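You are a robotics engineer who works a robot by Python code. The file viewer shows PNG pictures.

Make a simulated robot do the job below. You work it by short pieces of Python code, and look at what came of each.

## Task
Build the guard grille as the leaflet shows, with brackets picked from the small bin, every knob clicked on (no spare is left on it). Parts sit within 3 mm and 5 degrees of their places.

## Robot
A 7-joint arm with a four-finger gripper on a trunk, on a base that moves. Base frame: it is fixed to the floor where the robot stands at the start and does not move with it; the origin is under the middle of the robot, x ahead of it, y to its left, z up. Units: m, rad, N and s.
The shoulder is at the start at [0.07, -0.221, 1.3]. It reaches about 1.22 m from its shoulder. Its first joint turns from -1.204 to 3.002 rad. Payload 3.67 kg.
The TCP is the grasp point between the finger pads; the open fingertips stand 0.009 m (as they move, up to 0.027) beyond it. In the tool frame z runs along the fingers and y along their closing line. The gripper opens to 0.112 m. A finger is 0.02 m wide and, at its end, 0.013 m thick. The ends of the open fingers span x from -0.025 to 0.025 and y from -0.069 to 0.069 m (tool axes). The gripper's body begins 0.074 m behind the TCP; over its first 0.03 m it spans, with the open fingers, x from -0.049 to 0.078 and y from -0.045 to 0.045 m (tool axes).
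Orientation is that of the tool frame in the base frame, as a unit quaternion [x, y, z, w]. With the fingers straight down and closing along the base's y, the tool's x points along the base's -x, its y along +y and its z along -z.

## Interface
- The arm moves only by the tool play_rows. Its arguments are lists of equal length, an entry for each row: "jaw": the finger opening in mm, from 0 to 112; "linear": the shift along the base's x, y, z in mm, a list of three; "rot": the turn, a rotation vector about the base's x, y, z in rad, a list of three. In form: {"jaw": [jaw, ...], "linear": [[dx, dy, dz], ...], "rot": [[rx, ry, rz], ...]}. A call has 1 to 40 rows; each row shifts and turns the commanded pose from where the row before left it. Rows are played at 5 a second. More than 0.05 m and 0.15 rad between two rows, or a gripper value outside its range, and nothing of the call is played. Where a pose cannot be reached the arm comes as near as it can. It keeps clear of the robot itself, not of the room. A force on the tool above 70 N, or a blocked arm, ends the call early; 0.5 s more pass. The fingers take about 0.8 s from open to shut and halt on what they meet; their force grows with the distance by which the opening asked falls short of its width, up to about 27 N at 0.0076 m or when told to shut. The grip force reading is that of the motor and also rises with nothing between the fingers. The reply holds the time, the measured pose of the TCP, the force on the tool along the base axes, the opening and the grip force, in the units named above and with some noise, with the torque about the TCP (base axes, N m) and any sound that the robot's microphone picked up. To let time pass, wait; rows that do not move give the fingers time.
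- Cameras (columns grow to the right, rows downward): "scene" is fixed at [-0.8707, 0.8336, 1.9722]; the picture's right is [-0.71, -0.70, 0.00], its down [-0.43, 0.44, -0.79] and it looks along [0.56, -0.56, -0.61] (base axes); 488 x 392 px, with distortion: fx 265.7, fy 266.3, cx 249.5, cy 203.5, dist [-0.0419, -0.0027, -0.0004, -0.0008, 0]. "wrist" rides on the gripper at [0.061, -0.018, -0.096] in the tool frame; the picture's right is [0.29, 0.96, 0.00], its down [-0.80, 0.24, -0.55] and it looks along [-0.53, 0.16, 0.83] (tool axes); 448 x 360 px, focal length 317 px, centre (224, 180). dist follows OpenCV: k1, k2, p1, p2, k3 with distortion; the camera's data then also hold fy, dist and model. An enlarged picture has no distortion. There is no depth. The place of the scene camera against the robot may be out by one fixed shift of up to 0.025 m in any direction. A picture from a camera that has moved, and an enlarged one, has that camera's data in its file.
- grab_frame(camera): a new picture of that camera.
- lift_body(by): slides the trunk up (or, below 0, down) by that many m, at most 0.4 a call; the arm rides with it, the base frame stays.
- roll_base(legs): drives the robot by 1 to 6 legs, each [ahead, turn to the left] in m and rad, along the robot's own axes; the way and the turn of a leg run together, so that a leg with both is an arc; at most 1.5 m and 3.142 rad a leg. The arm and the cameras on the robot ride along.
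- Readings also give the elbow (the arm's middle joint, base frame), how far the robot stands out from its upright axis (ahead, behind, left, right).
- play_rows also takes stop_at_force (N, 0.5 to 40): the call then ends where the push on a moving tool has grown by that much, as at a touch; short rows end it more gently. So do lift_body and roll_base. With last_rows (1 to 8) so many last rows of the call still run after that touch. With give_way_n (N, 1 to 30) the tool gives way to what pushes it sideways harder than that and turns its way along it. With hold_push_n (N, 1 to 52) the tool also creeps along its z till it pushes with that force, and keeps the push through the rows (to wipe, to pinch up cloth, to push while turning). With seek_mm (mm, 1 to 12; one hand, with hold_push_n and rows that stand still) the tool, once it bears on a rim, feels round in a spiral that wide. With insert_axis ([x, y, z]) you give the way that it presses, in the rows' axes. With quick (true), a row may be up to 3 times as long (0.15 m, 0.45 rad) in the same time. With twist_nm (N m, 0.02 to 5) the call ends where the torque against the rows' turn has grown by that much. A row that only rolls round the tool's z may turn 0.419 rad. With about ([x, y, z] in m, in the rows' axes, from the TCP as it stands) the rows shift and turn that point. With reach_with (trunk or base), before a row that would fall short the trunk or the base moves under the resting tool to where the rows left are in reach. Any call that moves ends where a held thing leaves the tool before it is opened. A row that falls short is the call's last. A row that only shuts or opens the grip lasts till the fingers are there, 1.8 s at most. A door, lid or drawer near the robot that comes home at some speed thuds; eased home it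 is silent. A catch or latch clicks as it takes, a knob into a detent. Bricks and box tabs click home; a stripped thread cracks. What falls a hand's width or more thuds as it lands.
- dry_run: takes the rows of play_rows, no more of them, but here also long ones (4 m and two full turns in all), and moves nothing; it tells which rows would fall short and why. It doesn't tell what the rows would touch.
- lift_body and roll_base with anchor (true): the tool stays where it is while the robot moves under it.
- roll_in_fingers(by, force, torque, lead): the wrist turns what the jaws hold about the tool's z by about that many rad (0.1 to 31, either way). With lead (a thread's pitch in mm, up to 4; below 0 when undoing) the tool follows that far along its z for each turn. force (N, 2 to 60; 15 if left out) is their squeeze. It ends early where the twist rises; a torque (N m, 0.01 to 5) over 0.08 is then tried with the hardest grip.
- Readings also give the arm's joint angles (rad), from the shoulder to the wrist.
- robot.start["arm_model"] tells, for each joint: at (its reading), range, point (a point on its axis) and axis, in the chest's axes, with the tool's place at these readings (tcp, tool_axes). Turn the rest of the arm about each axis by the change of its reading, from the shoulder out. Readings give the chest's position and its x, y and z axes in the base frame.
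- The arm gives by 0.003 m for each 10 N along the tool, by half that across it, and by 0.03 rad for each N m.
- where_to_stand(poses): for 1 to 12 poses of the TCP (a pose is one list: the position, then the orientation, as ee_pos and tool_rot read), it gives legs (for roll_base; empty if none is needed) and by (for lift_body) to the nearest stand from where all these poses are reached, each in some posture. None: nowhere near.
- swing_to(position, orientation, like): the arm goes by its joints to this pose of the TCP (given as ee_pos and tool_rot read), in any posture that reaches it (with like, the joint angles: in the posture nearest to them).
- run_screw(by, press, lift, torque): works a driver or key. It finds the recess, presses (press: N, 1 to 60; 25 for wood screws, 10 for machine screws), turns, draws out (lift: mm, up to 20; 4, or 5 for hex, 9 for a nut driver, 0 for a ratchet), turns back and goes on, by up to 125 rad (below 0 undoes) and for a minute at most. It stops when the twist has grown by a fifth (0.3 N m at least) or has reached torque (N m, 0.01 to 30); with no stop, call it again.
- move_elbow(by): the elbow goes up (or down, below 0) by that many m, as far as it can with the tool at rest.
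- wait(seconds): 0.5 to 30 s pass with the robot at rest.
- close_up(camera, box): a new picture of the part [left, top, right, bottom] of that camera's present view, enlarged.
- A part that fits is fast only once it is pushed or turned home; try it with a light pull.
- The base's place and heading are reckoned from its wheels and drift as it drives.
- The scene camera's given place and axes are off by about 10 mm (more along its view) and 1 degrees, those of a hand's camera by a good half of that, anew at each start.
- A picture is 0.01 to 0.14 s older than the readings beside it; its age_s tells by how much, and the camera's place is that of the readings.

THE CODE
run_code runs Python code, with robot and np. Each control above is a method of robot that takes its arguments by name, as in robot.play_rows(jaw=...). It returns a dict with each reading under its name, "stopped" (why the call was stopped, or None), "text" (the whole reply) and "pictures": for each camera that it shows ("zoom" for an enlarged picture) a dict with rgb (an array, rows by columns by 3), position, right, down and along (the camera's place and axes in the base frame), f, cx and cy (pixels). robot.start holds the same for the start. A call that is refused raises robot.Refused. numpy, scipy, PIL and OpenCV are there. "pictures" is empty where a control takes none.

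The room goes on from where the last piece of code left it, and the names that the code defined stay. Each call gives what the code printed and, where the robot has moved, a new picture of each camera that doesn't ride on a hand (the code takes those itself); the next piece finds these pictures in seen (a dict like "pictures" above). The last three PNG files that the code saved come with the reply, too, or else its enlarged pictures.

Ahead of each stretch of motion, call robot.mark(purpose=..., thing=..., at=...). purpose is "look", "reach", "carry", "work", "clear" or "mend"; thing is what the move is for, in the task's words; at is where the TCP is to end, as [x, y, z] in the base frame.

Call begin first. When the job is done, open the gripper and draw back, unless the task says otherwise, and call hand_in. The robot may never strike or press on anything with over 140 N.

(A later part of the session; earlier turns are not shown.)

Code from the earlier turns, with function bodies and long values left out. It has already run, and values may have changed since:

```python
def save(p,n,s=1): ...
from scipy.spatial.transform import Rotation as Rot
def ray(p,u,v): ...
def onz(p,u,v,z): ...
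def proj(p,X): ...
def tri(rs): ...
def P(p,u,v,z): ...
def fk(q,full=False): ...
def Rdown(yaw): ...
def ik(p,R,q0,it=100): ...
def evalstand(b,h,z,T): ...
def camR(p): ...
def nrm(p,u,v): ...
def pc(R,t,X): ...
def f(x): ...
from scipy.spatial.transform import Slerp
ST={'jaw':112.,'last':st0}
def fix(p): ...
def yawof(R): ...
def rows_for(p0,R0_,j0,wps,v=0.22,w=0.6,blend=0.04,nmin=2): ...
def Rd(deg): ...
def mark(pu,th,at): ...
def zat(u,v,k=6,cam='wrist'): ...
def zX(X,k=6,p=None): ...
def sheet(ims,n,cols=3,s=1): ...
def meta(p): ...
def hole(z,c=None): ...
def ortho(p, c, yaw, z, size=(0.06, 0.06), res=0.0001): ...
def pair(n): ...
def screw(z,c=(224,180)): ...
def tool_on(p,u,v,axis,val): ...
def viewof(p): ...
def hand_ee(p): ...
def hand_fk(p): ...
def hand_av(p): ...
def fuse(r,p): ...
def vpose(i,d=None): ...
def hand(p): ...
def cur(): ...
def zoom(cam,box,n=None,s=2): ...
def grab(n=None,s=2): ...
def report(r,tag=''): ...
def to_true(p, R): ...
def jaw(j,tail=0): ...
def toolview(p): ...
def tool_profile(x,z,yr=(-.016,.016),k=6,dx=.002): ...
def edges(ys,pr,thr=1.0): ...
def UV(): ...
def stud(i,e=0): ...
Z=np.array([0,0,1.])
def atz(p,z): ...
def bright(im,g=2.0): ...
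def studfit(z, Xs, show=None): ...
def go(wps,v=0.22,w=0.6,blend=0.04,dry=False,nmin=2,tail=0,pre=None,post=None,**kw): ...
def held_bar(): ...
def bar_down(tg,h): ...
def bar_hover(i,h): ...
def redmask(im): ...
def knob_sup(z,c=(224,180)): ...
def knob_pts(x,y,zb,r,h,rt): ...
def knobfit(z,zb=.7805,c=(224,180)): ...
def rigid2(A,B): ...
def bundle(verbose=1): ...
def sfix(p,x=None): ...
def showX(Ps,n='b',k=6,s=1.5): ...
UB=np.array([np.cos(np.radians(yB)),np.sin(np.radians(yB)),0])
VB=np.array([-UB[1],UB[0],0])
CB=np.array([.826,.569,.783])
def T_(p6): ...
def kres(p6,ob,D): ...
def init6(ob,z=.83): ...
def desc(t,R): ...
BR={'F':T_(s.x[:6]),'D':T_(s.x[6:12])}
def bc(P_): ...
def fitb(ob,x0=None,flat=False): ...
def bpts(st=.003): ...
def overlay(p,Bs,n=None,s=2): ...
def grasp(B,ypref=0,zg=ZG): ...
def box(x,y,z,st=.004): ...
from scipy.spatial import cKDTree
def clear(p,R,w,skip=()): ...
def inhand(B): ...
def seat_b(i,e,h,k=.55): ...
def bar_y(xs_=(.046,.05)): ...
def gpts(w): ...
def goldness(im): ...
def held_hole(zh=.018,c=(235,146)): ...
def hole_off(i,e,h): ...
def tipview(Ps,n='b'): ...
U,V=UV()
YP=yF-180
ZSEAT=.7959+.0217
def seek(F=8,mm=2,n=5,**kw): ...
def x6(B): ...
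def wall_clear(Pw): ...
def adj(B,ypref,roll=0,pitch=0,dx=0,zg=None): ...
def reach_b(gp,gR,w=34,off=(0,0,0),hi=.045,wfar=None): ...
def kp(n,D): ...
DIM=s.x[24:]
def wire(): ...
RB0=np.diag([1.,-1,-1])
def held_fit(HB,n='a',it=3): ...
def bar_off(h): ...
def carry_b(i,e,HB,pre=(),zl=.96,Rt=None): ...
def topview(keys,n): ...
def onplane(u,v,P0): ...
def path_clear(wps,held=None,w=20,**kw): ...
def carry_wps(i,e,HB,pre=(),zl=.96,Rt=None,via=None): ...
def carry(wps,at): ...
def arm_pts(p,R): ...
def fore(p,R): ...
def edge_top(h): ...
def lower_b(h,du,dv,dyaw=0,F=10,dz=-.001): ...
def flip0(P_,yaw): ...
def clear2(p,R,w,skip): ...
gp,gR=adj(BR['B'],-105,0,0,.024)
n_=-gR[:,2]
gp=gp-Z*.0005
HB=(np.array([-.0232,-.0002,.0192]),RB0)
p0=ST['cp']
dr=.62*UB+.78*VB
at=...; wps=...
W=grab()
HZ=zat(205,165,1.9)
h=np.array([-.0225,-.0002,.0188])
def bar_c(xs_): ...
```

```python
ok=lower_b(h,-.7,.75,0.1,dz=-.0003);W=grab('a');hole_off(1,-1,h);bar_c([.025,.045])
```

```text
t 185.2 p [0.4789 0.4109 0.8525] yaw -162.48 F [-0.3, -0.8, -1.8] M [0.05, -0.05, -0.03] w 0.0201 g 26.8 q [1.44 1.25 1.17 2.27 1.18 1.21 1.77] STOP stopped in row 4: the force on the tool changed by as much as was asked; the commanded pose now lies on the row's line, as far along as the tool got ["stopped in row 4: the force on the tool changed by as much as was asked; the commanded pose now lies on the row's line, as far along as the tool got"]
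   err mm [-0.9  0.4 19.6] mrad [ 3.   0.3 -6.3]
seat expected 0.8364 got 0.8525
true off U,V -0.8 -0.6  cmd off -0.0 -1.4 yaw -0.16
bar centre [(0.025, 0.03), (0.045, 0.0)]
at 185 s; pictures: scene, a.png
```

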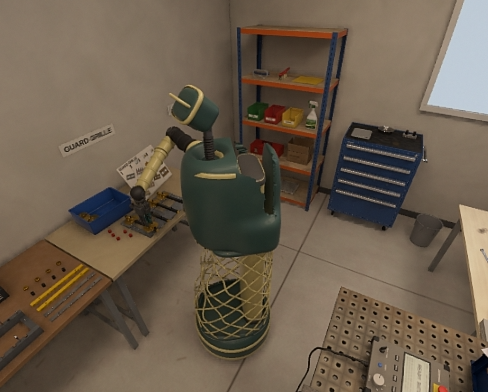

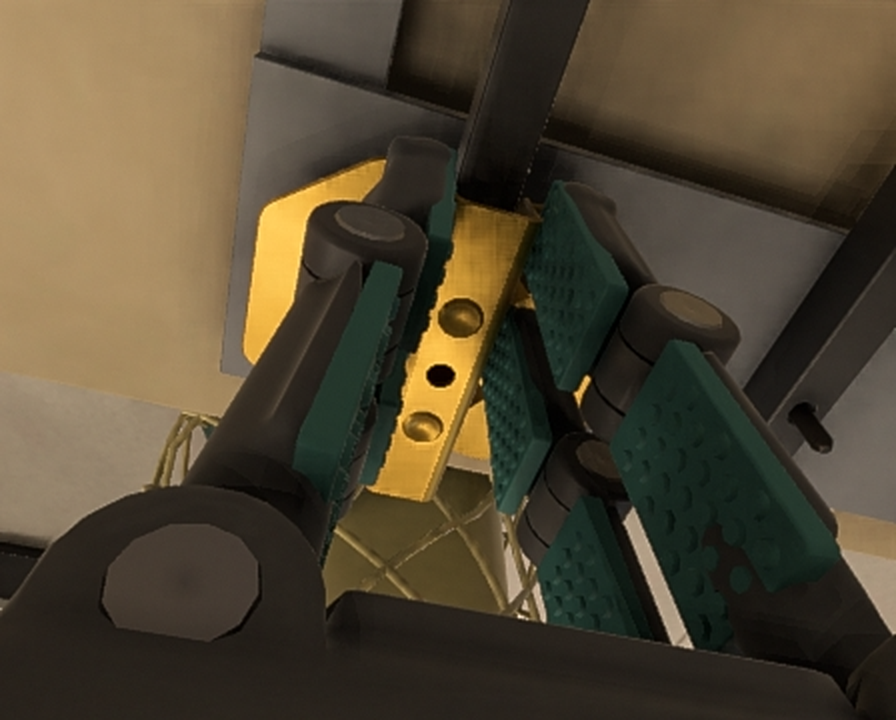

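```python
ok=lower_b(h,0.2,-.15,0.05,dz=0);W=grab('a');hole_off(1,-1,h);bar_c([.025,.045])
```

```text
t 187.2 p [0.4795 0.4123 0.8347] yaw -161.98 F [1.2, 2.1, 5.4] M [-0.12, -0.05, 0.05] w 0.0201 g 27.0 q [1.42 1.23 1.15 2.25 1.16 1.18 1.77]  
   err mm [-0.6  1.9  1.8] mrad [-0.7 -1.7  1.5]
seat expected 0.8364 got 0.8347
true off U,V 0.2 0.3  cmd off 0.2 -1.6 yaw 0.33
bar centre [(0.025, 0.1), (0.045, 0.25)]
at 187 s; pictures: scene, a.png
```

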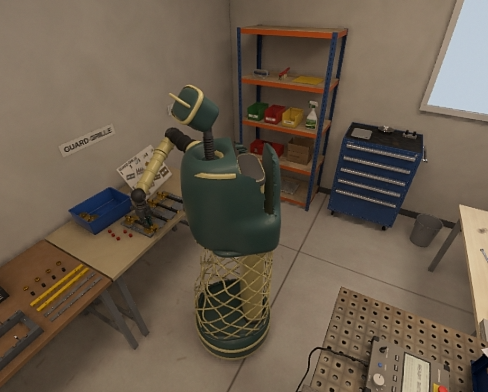

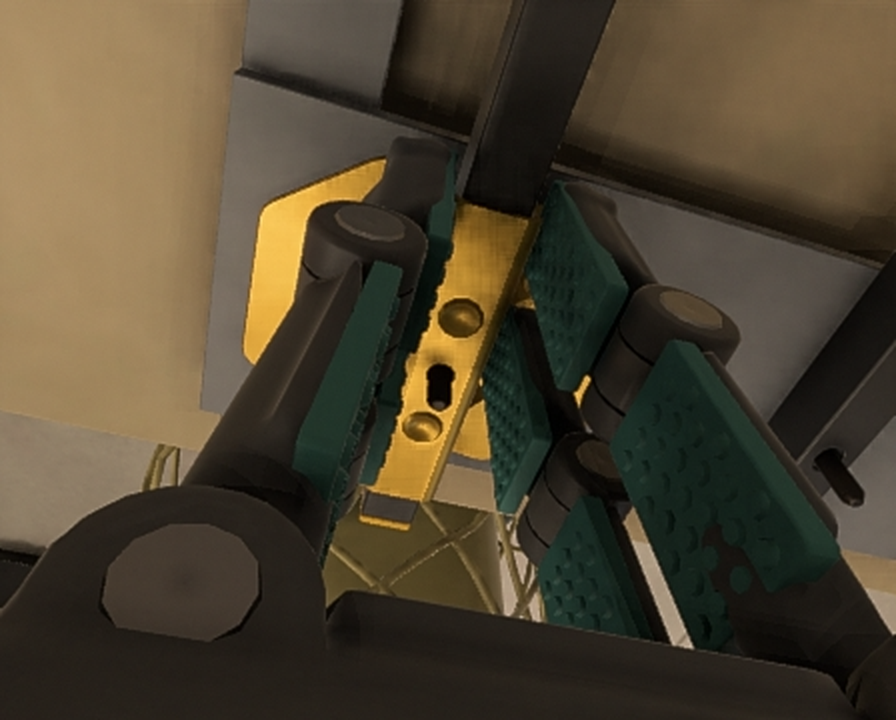

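```python
mark('clear','bracket',atz(ST['cp'],.89))
jaw(36);t,R=cur();print(t-ST['cp'])
pa=CB-.072*UB-.10*VB
mark('reach','bracket',atz(pa,.823))
p0=ST['cp'];wps=[(atz(p0,.90),ST['cR'],40),(atz(p0+(pa-p0)*.5,.96),Rd(-164),60),(atz(pa+.02*UB,.95),Rd(-165.5),70)]
m=path_clear(wps,None,70)
r=go(wps,v=.24,blend=.05)
WH=grab();overlay(fix(WH),{'A':BR['A']},'a',3);
```

```text
t 188.1 p [0.4798 0.4126 0.8344] yaw -162.07 F [0.2, -0.1, -0.3] M [-0.01, 0.05, -0.01] w 0.0356 g 0.1 q [1.42 1.23 1.15 2.25 1.16 1.18 1.77]  ['mean force: [-0.08, 0.24, -0.06]']
[-0.0003  0.0021  0.0015]
rows 12 leaflet 63 bin [171, 177, 180, 162, 139, 104, 73, 46, 41, 39, 38, 38]
 t 191.2 p [0.7987 0.4613 0.9498] yaw -165.41 F [-0.5, -0.3, 0.1] M [0.01, -0.01, -0.03] w 0.0694 g 0.1 q [1.64 1.24 1.24 1.63 1.58 1.31 1.11]  
   err mm [-1.2  2.  -0.2] mrad [-0.3  2.4  1.6]
at 191 s; pictures: scene, a.png
```

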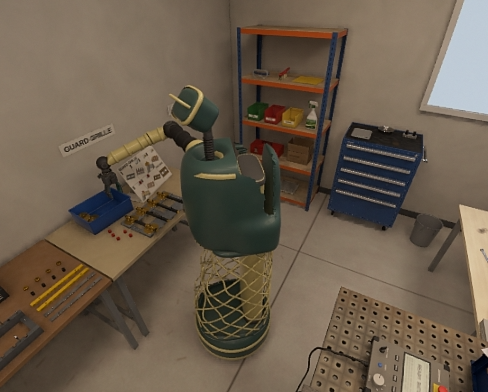

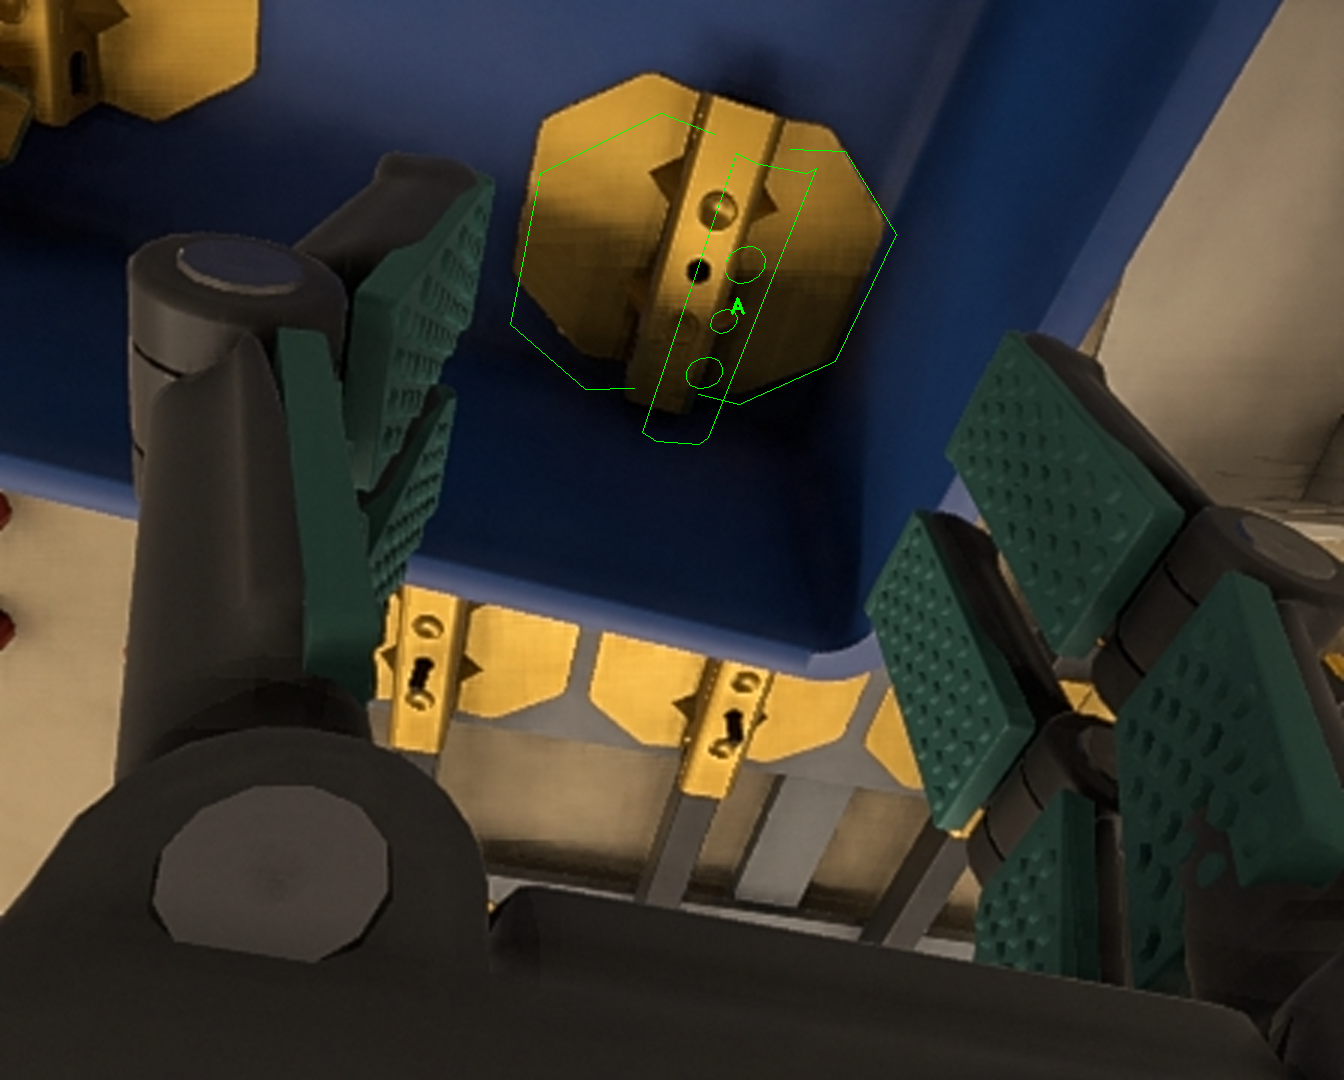

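```python
BR['A']=fitb([(fix(WH),3,{'h':(698.5,270.5),'d+':(718,209),'o++':(541,122),'c++':(650,72),'o-+':(514,271),'c+-':(830,127),'o+-':(883,213),'g++':(649,174),'g+-':(778,207)})],np.r_[BR['A'][0],0,0,.25],True)
def flatB(B,z=.8052):
    y=np.arctan2(B[1][1,0],B[1][0,0]);return B[0].copy(),Rot.from_euler('z',y).as_matrix()
BR['A']=flatB(BR['A'])
ST['cp']=ST['cp']+np.array([-.0007,.0012,0])
gp,gR=adj(BR['A'],-165,0,0,0,.0187);print(gp,yawof(gR),clear(gp,gR,32,'A'),fore(gp,gR)[0]);n_=-gR[:,2]
wps=[(gp+n_*.085+VB*.004,gR,36),(gp+n_*.03,gR,32)]
m=path_clear(wps,None,40)
r=go(wps,v=.14)
W=grab();overlay(fix(W),{'A':BR['A']},'a',3);
```

```text
p [0.7838 0.4497 0.8042] yaw 15.7 tilt 0.1 n [-0.0003 -0.0016  1.    ] res 0.71 max 2.3 bin [-0.07   -0.1055  0.8042] zmin 0.7842
[0.7838 0.4497 0.8229] -164.3019939494213 ('finger-wall 12 body-wall 10', {}) 127
rows 6 leaflet 62 bin [41, 30, 22, 19, 15, 14]
 t 193.2 p [0.785  0.4462 0.8542] yaw -164.49 F [-1.0, 0.2, -0.6] M [0.05, -0.01, 0.01] w 0.0325 g 0.1 q [1.51 1.22 1.21 1.62 1.53 1.16 1.12]  
   err mm [ 1.2 -3.5  1.3] mrad [ 3.6  2.7 -3.3]
at 193 s; pictures: scene, a.png
```

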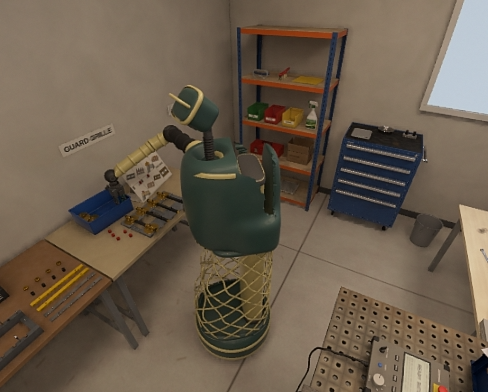

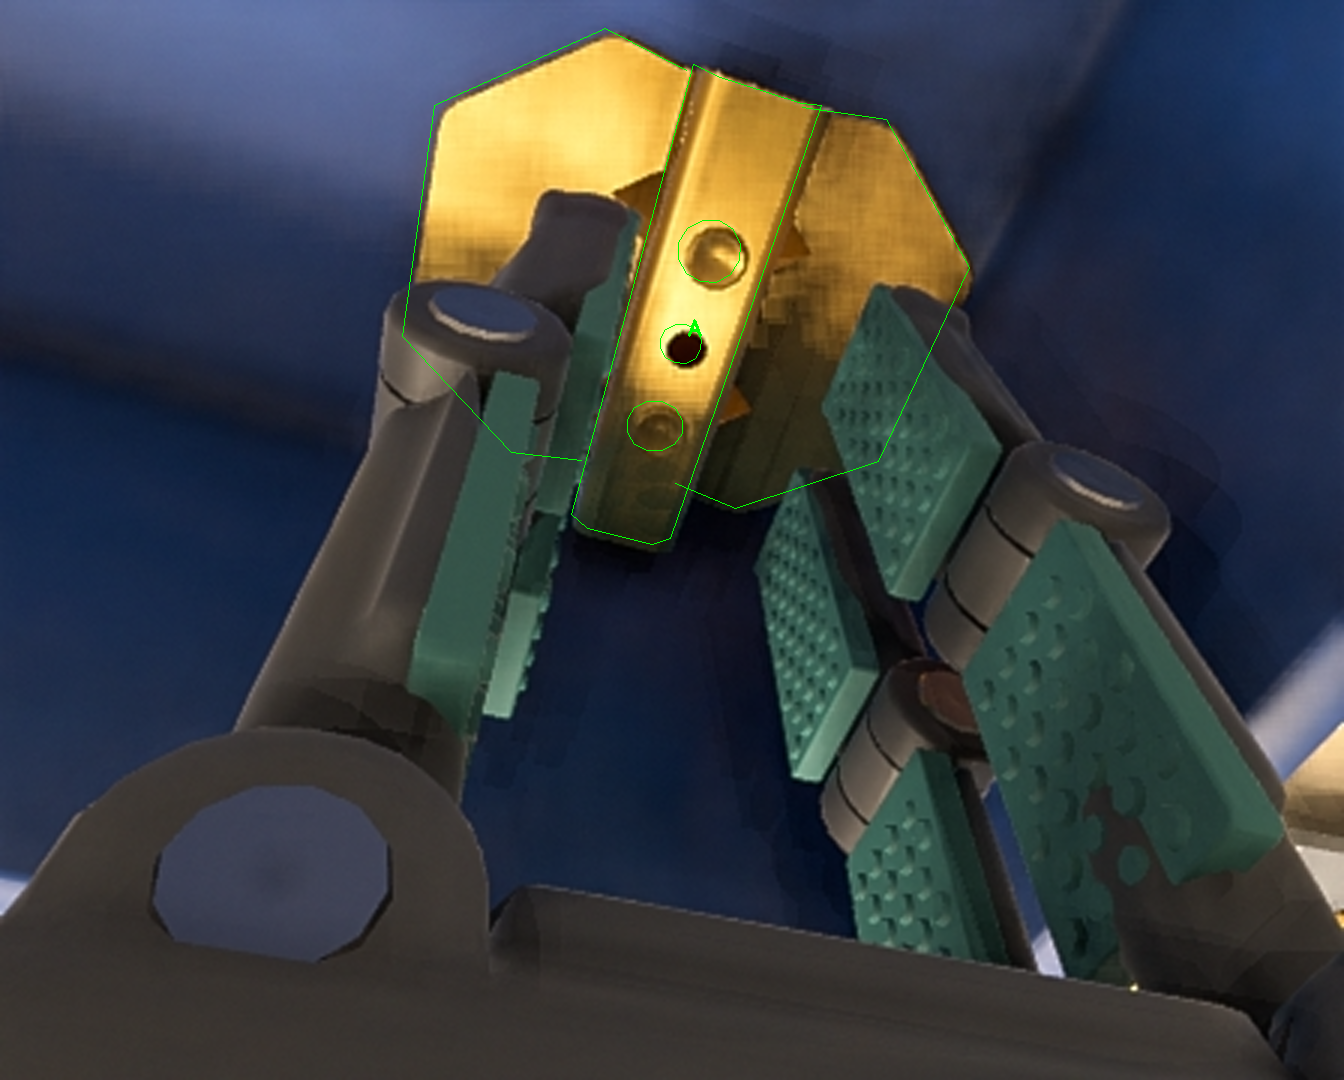

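```python
import inspect
def rows_for(p0,R0_,j0,wps,v=0.22,w=0.6,blend=0.04,nmin=2):
    P=[np.array(p0)]+[np.array(x[0],float) for x in wps];Rs=[R0_]+[x[1] for x in wps];J=[j0]+[x[2] for x in wps];Vs=[x[3] if len(x)>3 else v for x in wps]
    n=len(P)-1
    L=np.array([max(np.linalg.norm(P[i+1]-P[i])/Vs[i],Rot.from_matrix(Rs[i+1]@Rs[i].T).magnitude()/w,abs(J[i+1]-J[i])/130,1e-3) for i in range(n)])
    C=np.r_[0,np.cumsum(L)];sl=Slerp(C,Rot.from_matrix(np.array(Rs)));Pa=np.array(P)
    def lin(s): return np.array([np.interp(s,C,Pa[:,k]) for k in range(3)])
    def pos(s):
        for i in range(1,n):
            b=min(blend/v,L[i-1]/2,L[i]/2)
            if abs(s-C[i])<b:
                a=(s-C[i]+b)/(2*b);return (1-a)**2*lin(C[i]-b)+2*a*(1-a)*Pa[i]+a*a*lin(C[i]+b)
        return lin(s)
    Tt=C[-1];ta=min(0.5,Tt);N=max(nmin,int(np.ceil((Tt+ta)/0.2)));tt=np.linspace(0,Tt+ta,N+1)[1:]
    def prof(t):
        if t<ta: return t*t/(2*ta)
        if t>Tt: return Tt-(Tt+ta-t)**2/(2*ta)
        return t-ta/2
    jaw=[];li=[];ro=[];pp=P[0];RR=Rs[0]
    for t in tt:
        s_=min(max(prof(t),0),Tt);p=pos(s_);R=sl(s_).as_matrix()
        li.append([float(x) for x in (p-pp)*1000]);ro.append([float(x) for x in Rot.from_matrix(R@RR.T).as_rotvec()]);jaw.append(float(np.interp(s_,C,J)));pp=p;RR=R
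    return dict(jaw=jaw,linear=li,rot=ro)
def carry_wps(i,e,HB,pre=(),zl=.96,Rt=None,via=None,off=(0,0)):
    Rt=Rd(YP) if Rt is None else Rt
    hw=Rt@HB[0];tg=stud(i,e)-atz(hw,0)+U*off[0]/1000+V*off[1]/1000
    wps=list(pre) if len(pre) else [(ST['cp']+Z*.05,ST['cR'],0)]
    p0,R0_=wps[-1][:2];Rm=Slerp([0,1],Rot.from_matrix([R0_,Rt]))
    wps+=[(atz(p0,zl),Rm(.12).as_matrix(),0)]
    if via is not None: p0=atz(via,zl);wps+=[(p0,Rm(.55).as_matrix(),0)]
    d=np.linalg.norm((tg-p0)[:2]);a=.07/d
    wps+=[(atz(tg+(p0-tg)*min(a,.3),zl-.01),Rm(.88).as_matrix(),0),(atz(tg,.90),Rt,0),(atz(tg,.850-hw[2]),Rt,0,.1),(atz(tg,.8362-hw[2]),Rt,0,.015)]
    return wps,atz(tg,ZSEAT-hw[2])
r=go([(gp-UB*.0007,gR,32)],v=.06);jaw(0)
HB=inhand(BR['A']);print(HB[0]);h,z=held_hole(HB[0][2]);print(h);HB=(h,RB0)
p0=ST['cp'];wps,at=carry_wps(2,-1,HB,pre=[(p0+Z*.02+UB*.004+VB*.003,ST['cR'],0),(p0+Z*.06+UB*.012+VB*.012,ST['cR'],0)],off=(-.3,-.2))
m=path_clear(wps,HB)
W=grab();overlay(toolview(W),{'A':HB},'a',3);
```

```text
t 194.6 p [0.7842 0.4485 0.8238] yaw -164.51 F [0.1, -0.1, -0.3] M [0.02, 0.01, -0.01] w 0.0325 g 0.0 q [1.48 1.2  1.19 1.59 1.52 1.1  1.12]  
   err mm [ 1.1 -1.   0.9] mrad [ 2.3  4.1 -3.6]
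 t 195.3 p [0.784  0.4482 0.8235] yaw -164.51 F [-0.6, 0.2, -0.3] M [0.0, -0.03, 0.03] w 0.0199 g 26.9 q [1.48 1.2  1.19 1.59 1.52 1.1  1.12]  ['mean force: [-0.07, 0.22, 0.34]']
[ 0.0003 -0.0013  0.0193]
[ 0.0004 -0.      0.0193]
rows 20 leaflet 63 bin [1, 7, 14, 19, 32, 31, 30, 53, 91, 132, 169, 194, 201, 196, 193, 193, 192, 191, 191, 191]
at 195 s; pictures: scene, a.png
```

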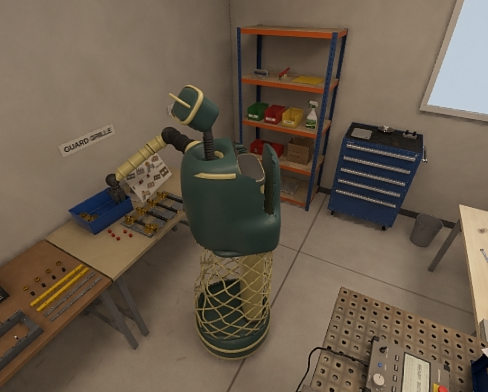

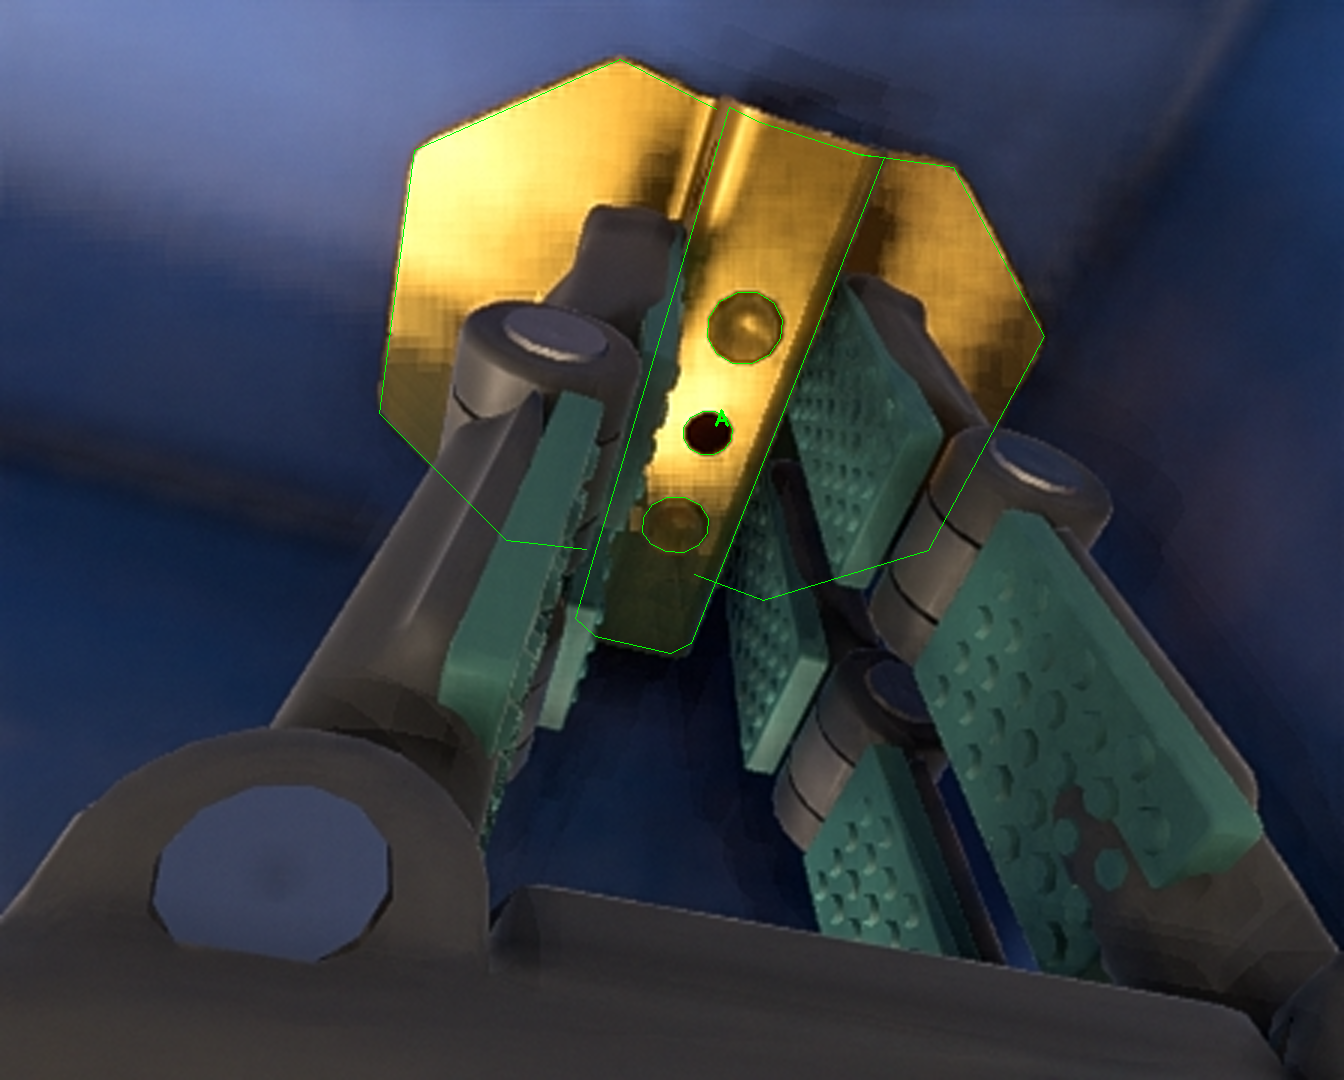

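```python
h=np.array([.0008,-.0001,.0184]);HB=(h,RB0)
wps,at=carry_wps(2,-1,HB,pre=[(p0+Z*.02+UB*.004+VB*.003,ST['cR'],0),(p0+Z*.06+UB*.012+VB*.012,ST['cR'],0)],off=(-.3,-.2))
mark('carry','bracket',at);r=go(wps,v=.2,w=.7,blend=.03,tail=1)
del BR['A']
h,z=held_hole(.0184);print(h);hole_off(2,-1,h);bar_c([.046,.05]);W=grab('a');zz=tipview([stud(2,-1),stud(3,-1)])
```

```text
t 200.0 p [0.4897 0.3043 0.8551] yaw -162.42 F [-0.5, -0.9, -1.5] M [-0.02, -0.02, -0.02] w 0.0199 g 26.8 q [1.54 1.49 1.02 2.39 1.12 1.18 1.65]  
   err mm [ 0.8 -0.2  0.5] mrad [-1.  -1.4 -1.8]
[ 0.001  -0.0001  0.0184]
true off U,V 0.6 -0.6  cmd off -0.1 -0.2 yaw -0.10
bar centre [(0.046, -0.42), (0.05, -0.47)]
448.3 360.2
769.2 359.8
at 200 s; pictures: scene, a.png, b.png
```

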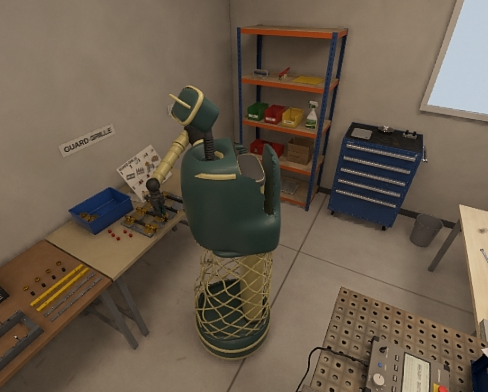

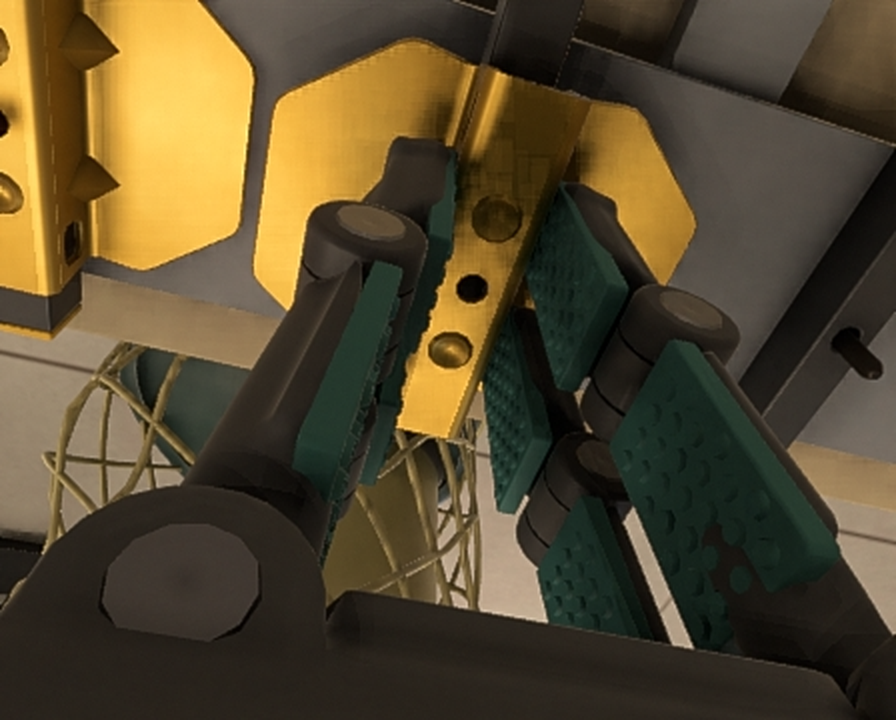

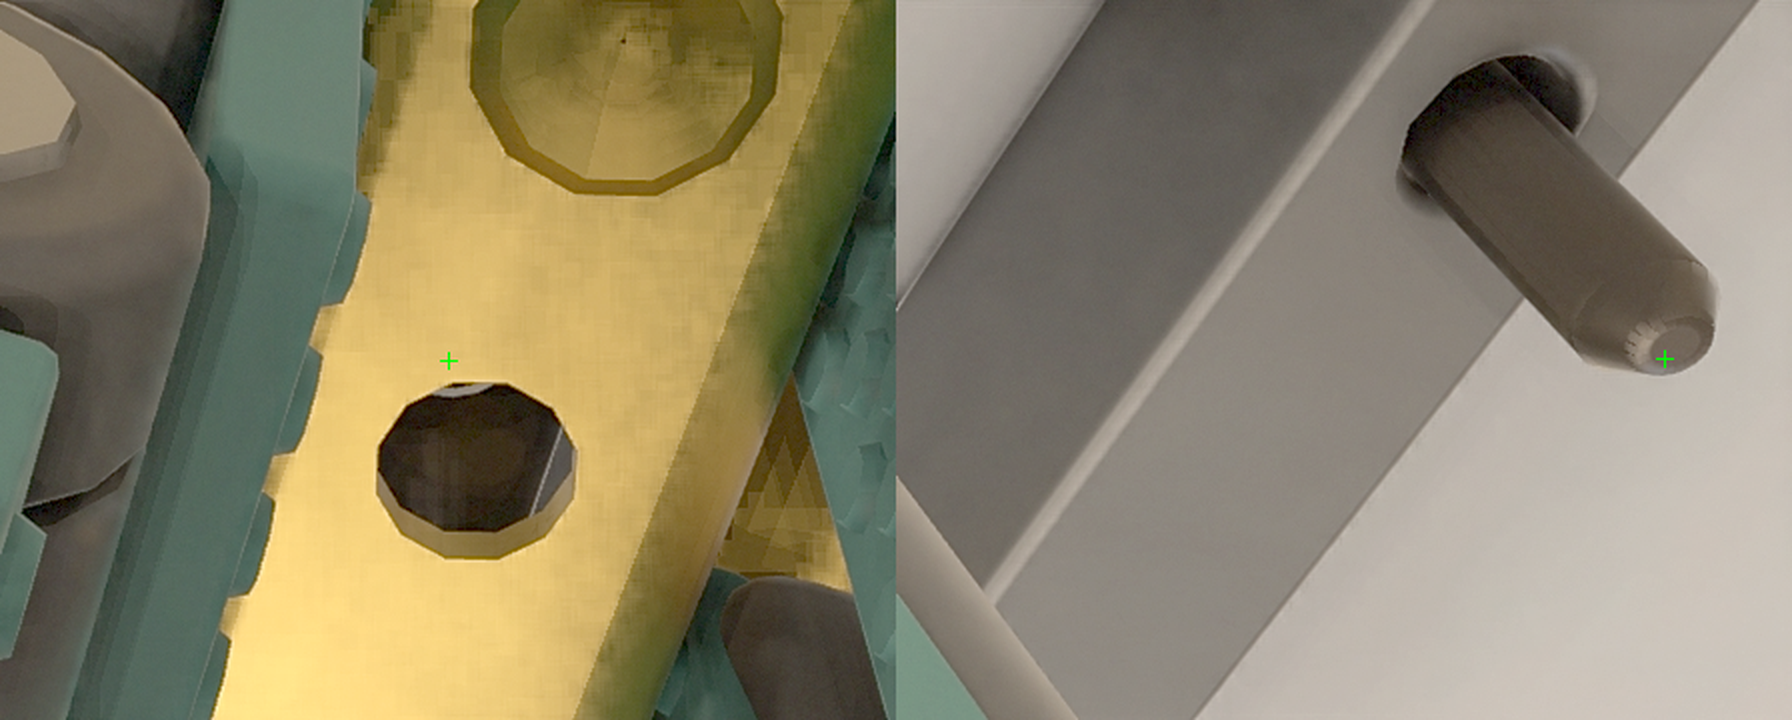

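```python
ok=lower_b(h,0.1,.3,0.1,dz=-.0005);W=grab('a');hole_off(2,-1,h);bar_c([.046,.05])
```

```text
t 201.5 p [0.4892 0.3056 0.8522] yaw -162.31 F [-0.4, 0.2, -0.8] M [-0.01, 0.0, -0.01] w 0.0199 g 26.9 q [1.54 1.48 1.01 2.38 1.12 1.18 1.65] STOP stopped in row 5: the force on the tool changed by as much as was asked; the commanded pose now lies on the row's line, as far along as the tool got ["stopped in row 5: the force on the tool changed by as much as was asked; the commanded pose now lies on the row's line, as far along as the tool got"]
   err mm [ 0.2  0.8 19.7] mrad [-3.8  2.6 -1.6]
seat expected 0.836 got 0.8522
true off U,V 0.4 0.7  cmd off -0.0 0.1 yaw 0.01
bar centre [(0.046, 0.75), (0.05, 0.73)]
at 201 s; pictures: scene, a.png
```

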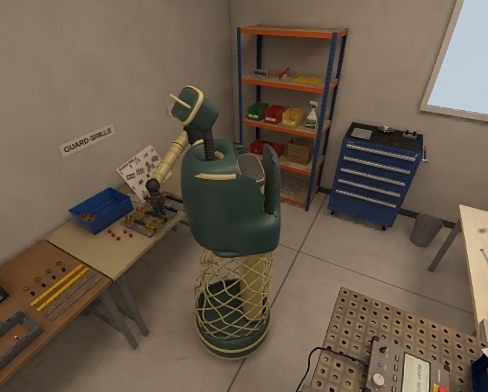

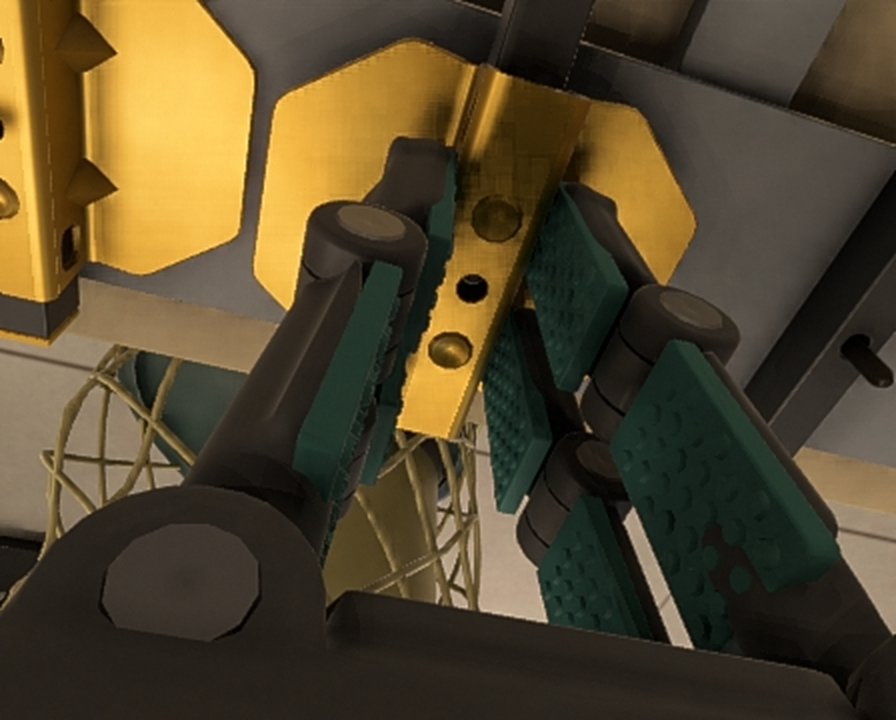

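```python
ok=lower_b(h,0,-.65,0,dz=0);W=grab('a');hole_off(2,-1,h);bar_c([.046,.05])
```

```text
t 202.8 p [0.4896 0.3037 0.8521] yaw -162.41 F [0.6, 0.1, -1.0] M [0.03, -0.01, 0.05] w 0.0199 g 26.7 q [1.54 1.49 1.01 2.38 1.12 1.18 1.65] STOP stopped in row 4: the force on the tool changed by as much as was asked; the commanded pose now lies on the row's line, as far along as the tool got ["stopped in row 4: the force on the tool changed by as much as was asked; the commanded pose now lies on the row's line, as far along as the tool got"]
   err mm [ 0.5 -0.5 19.6] mrad [-0.9  0.1 -3.4]
seat expected 0.836 got 0.8521
true off U,V 0.3 -1.2  cmd off -0.0 -0.6 yaw -0.09
bar centre [(0.046, -0.93), (0.05, -0.95)]
at 203 s; pictures: scene, a.png
```

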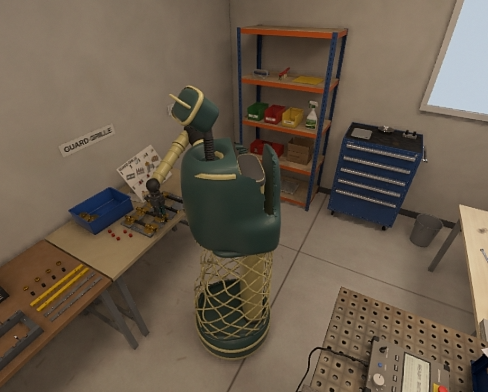

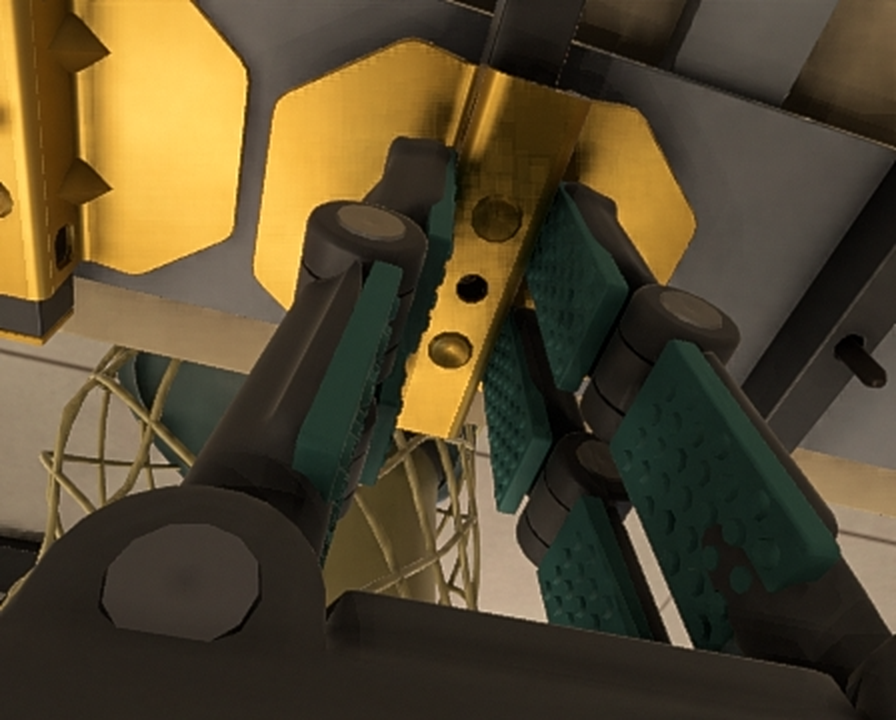

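```python
def slide_in(dv,F=5,n=5,still=6):
    rows=dict(jaw=[0]*(n+still),linear=[[float(x) for x in V*dv/n]]*n+[[0,0,0]]*still,rot=[[0,0,0]]*(n+still))
    r=robot.play_rows(**rows,hold_push_n=F);report(r);ST['cp']=atz(ST['cp']+V*dv/1000,cur()[0][2]);return r
mark('work','bracket',atz(ST['cp'],.836))
r=slide_in(1.0);W=grab('a');hole_off(2,-1,h);bar_c([.046,.05])
```

```text
t 205.2 p [0.4894 0.3039 0.8519] yaw -162.41 F [0.8, 0.0, 4.1] M [-0.02, 0.0, 0.02] w 0.0199 g 27.0 q [1.54 1.49 1.   2.38 1.12 1.18 1.65]  ['mean force: [0.68, -1.36, 4.0]']
true off U,V 0.1 -0.9  cmd off -0.0 0.4 yaw -0.10
bar centre [(0.046, -1.02), (0.05, -1.08)]
at 205 s; pictures: scene, a.png
```

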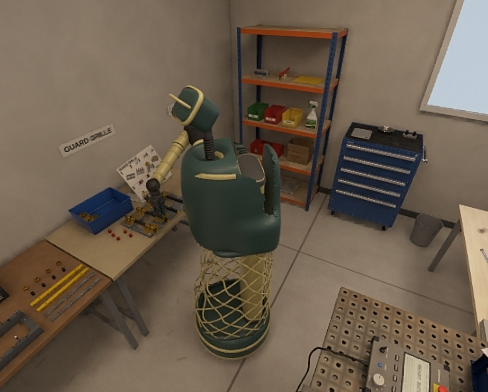

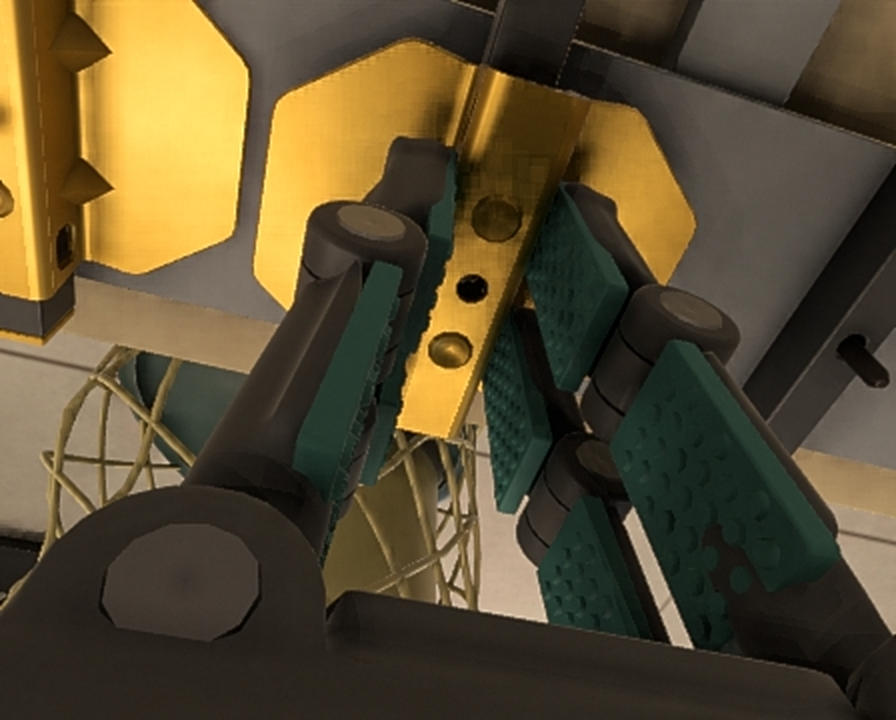

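```python
r=slide_in(1.2,F=3,n=4,still=7);W=grab('a');hole_off(2,-1,h);bar_c([.046,.05])
```

```text
t 207.6 p [0.489  0.3055 0.8439] yaw -162.41 F [0.7, 0.0, -2.0] M [0.01, 0.0, 0.02] w 0.0199 g 27.0 q [1.53 1.48 1.   2.37 1.1  1.16 1.66]  ['mean force: [0.19, -0.02, -1.41]']
true off U,V 0.3 0.8  cmd off -0.0 1.6 yaw -0.09
bar centre [(0.046, 0.15), (0.05, 0.15)]
at 208 s; pictures: scene, a.png
```

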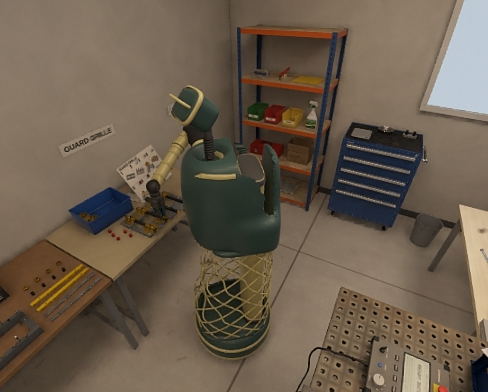

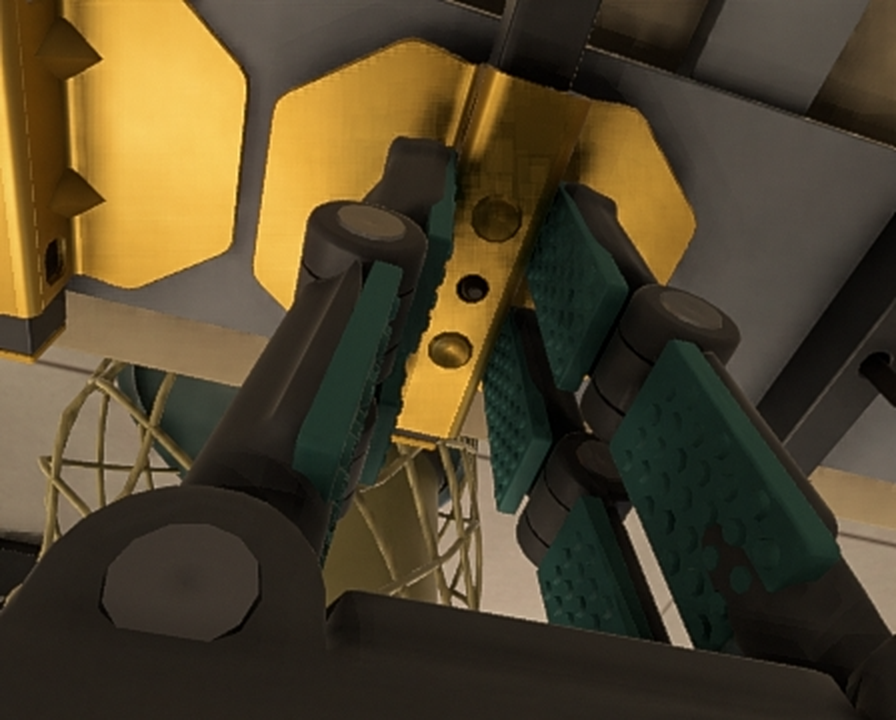

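```python
ok=lower_b(h,0,-1.3,0,F=7,dz=-.002);W=grab('a')
trees={k:cKDTree(bpts(.0015)@BR[k][1].T+BR[k][0]) for k in BR}
f28,b28=gpts(27);res=[]
for ro in(-18,-15,-12,-9,-6):
  for pi in(-12,-8,-4,0,4,8,12):
    for dx in np.arange(-.03,.016,.005):
      p,R=adj(BR['H'],-27,ro,pi,dx,.0187);f=f28@R.T+p;lo=f[f28[:,2]>-.005];lo=np.vstack([lo,lo-R[:,2]*.02])
      c=[wall_clear(f)*1e3,wall_clear(b28@R.T+p)*1e3]+[trees[k].query(lo[::2])[0].min()*1e3 for k in 'KJG']
      res.append((min(c),ro,pi,round(dx*1e3),np.round(c,1)))
res.sort(key=lambda x:-(x[0]-.25*abs(x[1])-.25*abs(x[2])))
for x in res[:14]: print(x[1:])
```

```text
t 209.3 p [0.4908 0.3039 0.8339] yaw -162.40 F [-2.1, 2.4, -2.2] M [0.08, -0.03, -0.02] w 0.0199 g 26.9 q [1.52 1.47 0.98 2.36 1.09 1.14 1.66] STOP stopped in row 6: the force on the tool changed by as much as was asked; the commanded pose now lies on the row's line, as far along as the tool got ["stopped in row 6: the force on the tool changed by as much as was asked; the commanded pose now lies on the row's line, as far along as the tool got"]
   err mm [ 1.9 -1.1  1.4] mrad [ 0.6  1.9 -3.2]
seat expected 0.836 got 0.8339
(-6, 0, -25, array([ 3. , 13.3,  0.5, 12.3, 10.7]))
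(-6, 0, -30, array([ 6. , 13.3,  0.4, 12.4,  8.7]))
(-6, 0, -20, array([ 0.1, 13.3,  0.5, 12.2, 13.3]))
(-9, 0, -20, array([ 2.8, 17. ,  0.5, 10.8, 13.9]))
(-9, 0, -30, array([ 9.3, 17. ,  0.2, 11.1,  9.6]))
(-9, 0, -25, array([ 6. , 17. ,  0.2, 10.9, 11.3]))
(-6, 4, -20, array([ 3.4, 14.1,  0.4, 12.5, 12.1]))
(-9, 0, -15, array([ 0.2, 17. ,  0.2, 10.7, 17.1]))
(-6, 4, -30, array([ 9.8, 14.6,  0.3, 13.3,  7.3]))
(-6, -4, -30, array([ 2.4, 11.4,  0.3, 10.9, 10.3]))
(-6, 4, -25, array([ 6.7, 14.3,  0.2, 12.9,  9.2]))
(-12, 0, -15, array([ 2.8, 20.5,  0.6,  9.3, 16.8]))
(-6, 4, -15, array([ 0.1, 13.7,  0.4, 12.1, 15.5]))
(-6, -4, -25, array([ 0. , 11.7,  0.5, 10.8, 12.2]))
at 209 s; pictures: scene, a.png
```

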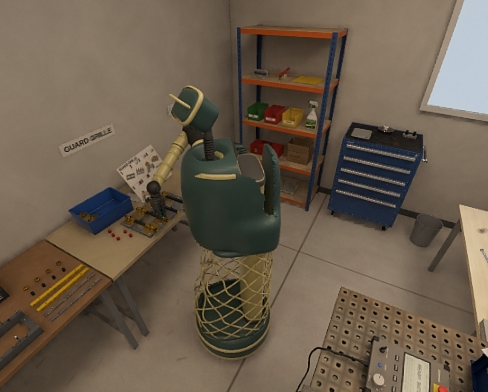

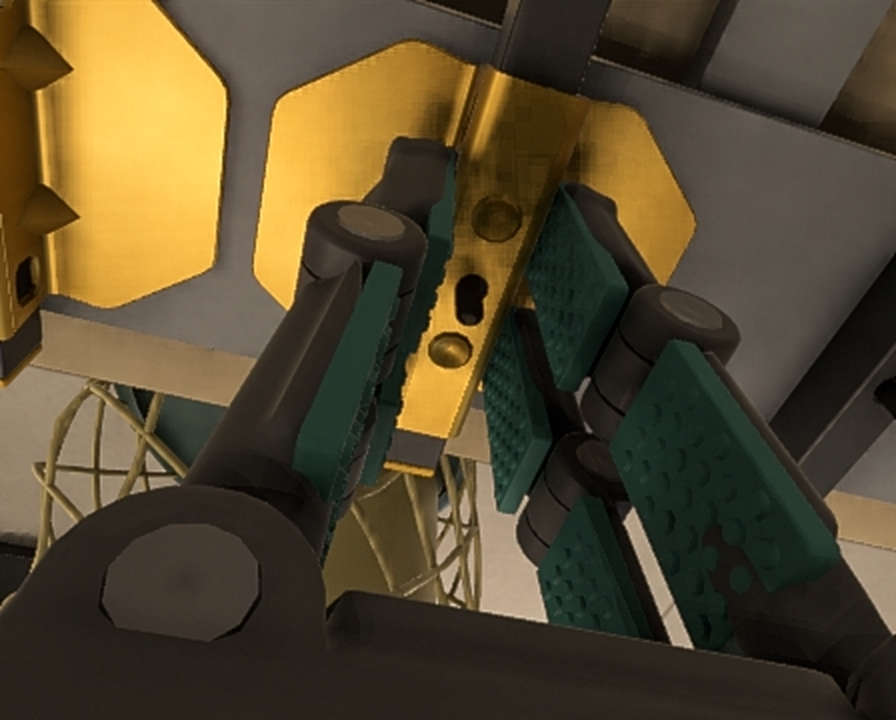

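```python
res.sort(key=lambda x:-x[0])
for x in res[:10]: print(x[1:])
# penetration depth into K's flange, for the better aligned grasps
tK,RK=BR['K']
def penK(p,R):
    f=f28@R.T+p;q=(f-tK)@RK;L,w,H,Wd,a,b=DIM[:6]
    ym=np.where(np.abs(q[:,0])<a,Wd,Wd-(np.abs(q[:,0])-a)*(Wd-b)/(L-a));ins=(np.abs(q[:,1])<ym)&(np.abs(q[:,0])<L)
    return (round(float((q[ins,2]+H+.002).max()*1e3),1),round(float((ym-np.abs(q[:,1]))[ins&(q[:,2]>-H-.002)].max(initial=0)*1e3),1)) if ins.any() else None
for ro in(-9,-12,-15,-18):
  print(ro,[(dx,round(wall_clear(f28@adj(BR['H'],-27,ro,0,dx/1e3,.0187)[1].T+adj(BR['H'],-27,ro,0,dx/1e3,.0187)[0])*1e3),penK(*adj(BR['H'],-27,ro,0,dx/1e3,.0187))) for dx in(-15,-10,-5,0,5)])
topview(BR.keys(),'a')
```

```text
(-18, 12, 5, array([ 3.1, 28.7,  3.2,  3. , 26. ]))
(-18, 4, 0, array([ 1.8, 27.6,  1.8,  5.9, 22.5]))
(-18, 12, 0, array([ 6.4, 29.5,  1.3,  3. , 22.3]))
(-15, 12, 5, array([ 1.3, 24.8,  3.7,  4.2, 24.7]))
(-18, 8, 0, array([ 4.1, 28.4,  1.2,  4.5, 22.4]))
(-12, 12, 0, array([ 2.8, 21.6,  1.1,  5.6, 22.8]))
(-18, 4, -5, array([ 5.1, 27.9,  0.9,  6.3, 19.1]))
(-15, 8, -5, array([ 5.6, 25.4,  0.9,  6.2, 19.3]))
(-15, 12, 0, array([ 4.6, 25.6,  0.9,  4.3, 22.6]))
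(-15, 8, 0, array([ 2.3, 24.8,  0.8,  5.7, 22.8]))
-9 [(-15, 0, (11.0, 13.1)), (-10, -3, (9.5, 9.2)), (-5, -6, (8.0, 4.5)), (0, -8, (0.6, 0.6)), (5, -11, (-15.8, 0.0))]
-12 [(-15, 3, (9.9, 13.2)), (-10, -1, (8.4, 8.6)), (-5, -3, (6.8, 4.7)), (0, -6, (2.2, 0.1)), (5, -9, (-17.2, 0.0))]
-15 [(-15, 6, (9.3, 12.7)), (-10, 3, (7.5, 8.8)), (-5, -1, (5.6, 4.3)), (0, -4, (0.9, 0.4)), (5, -7, (-18.4, 0.0))]
-18 [(-15, 9, (8.6, 12.8)), (-10, 5, (6.7, 8.4)), (-5, 2, (4.8, 4.5)), (0, -1, (2.6, 0.1)), (5, -4, (-22.6, 0.0))]
at 209 s; pictures: a.png
```

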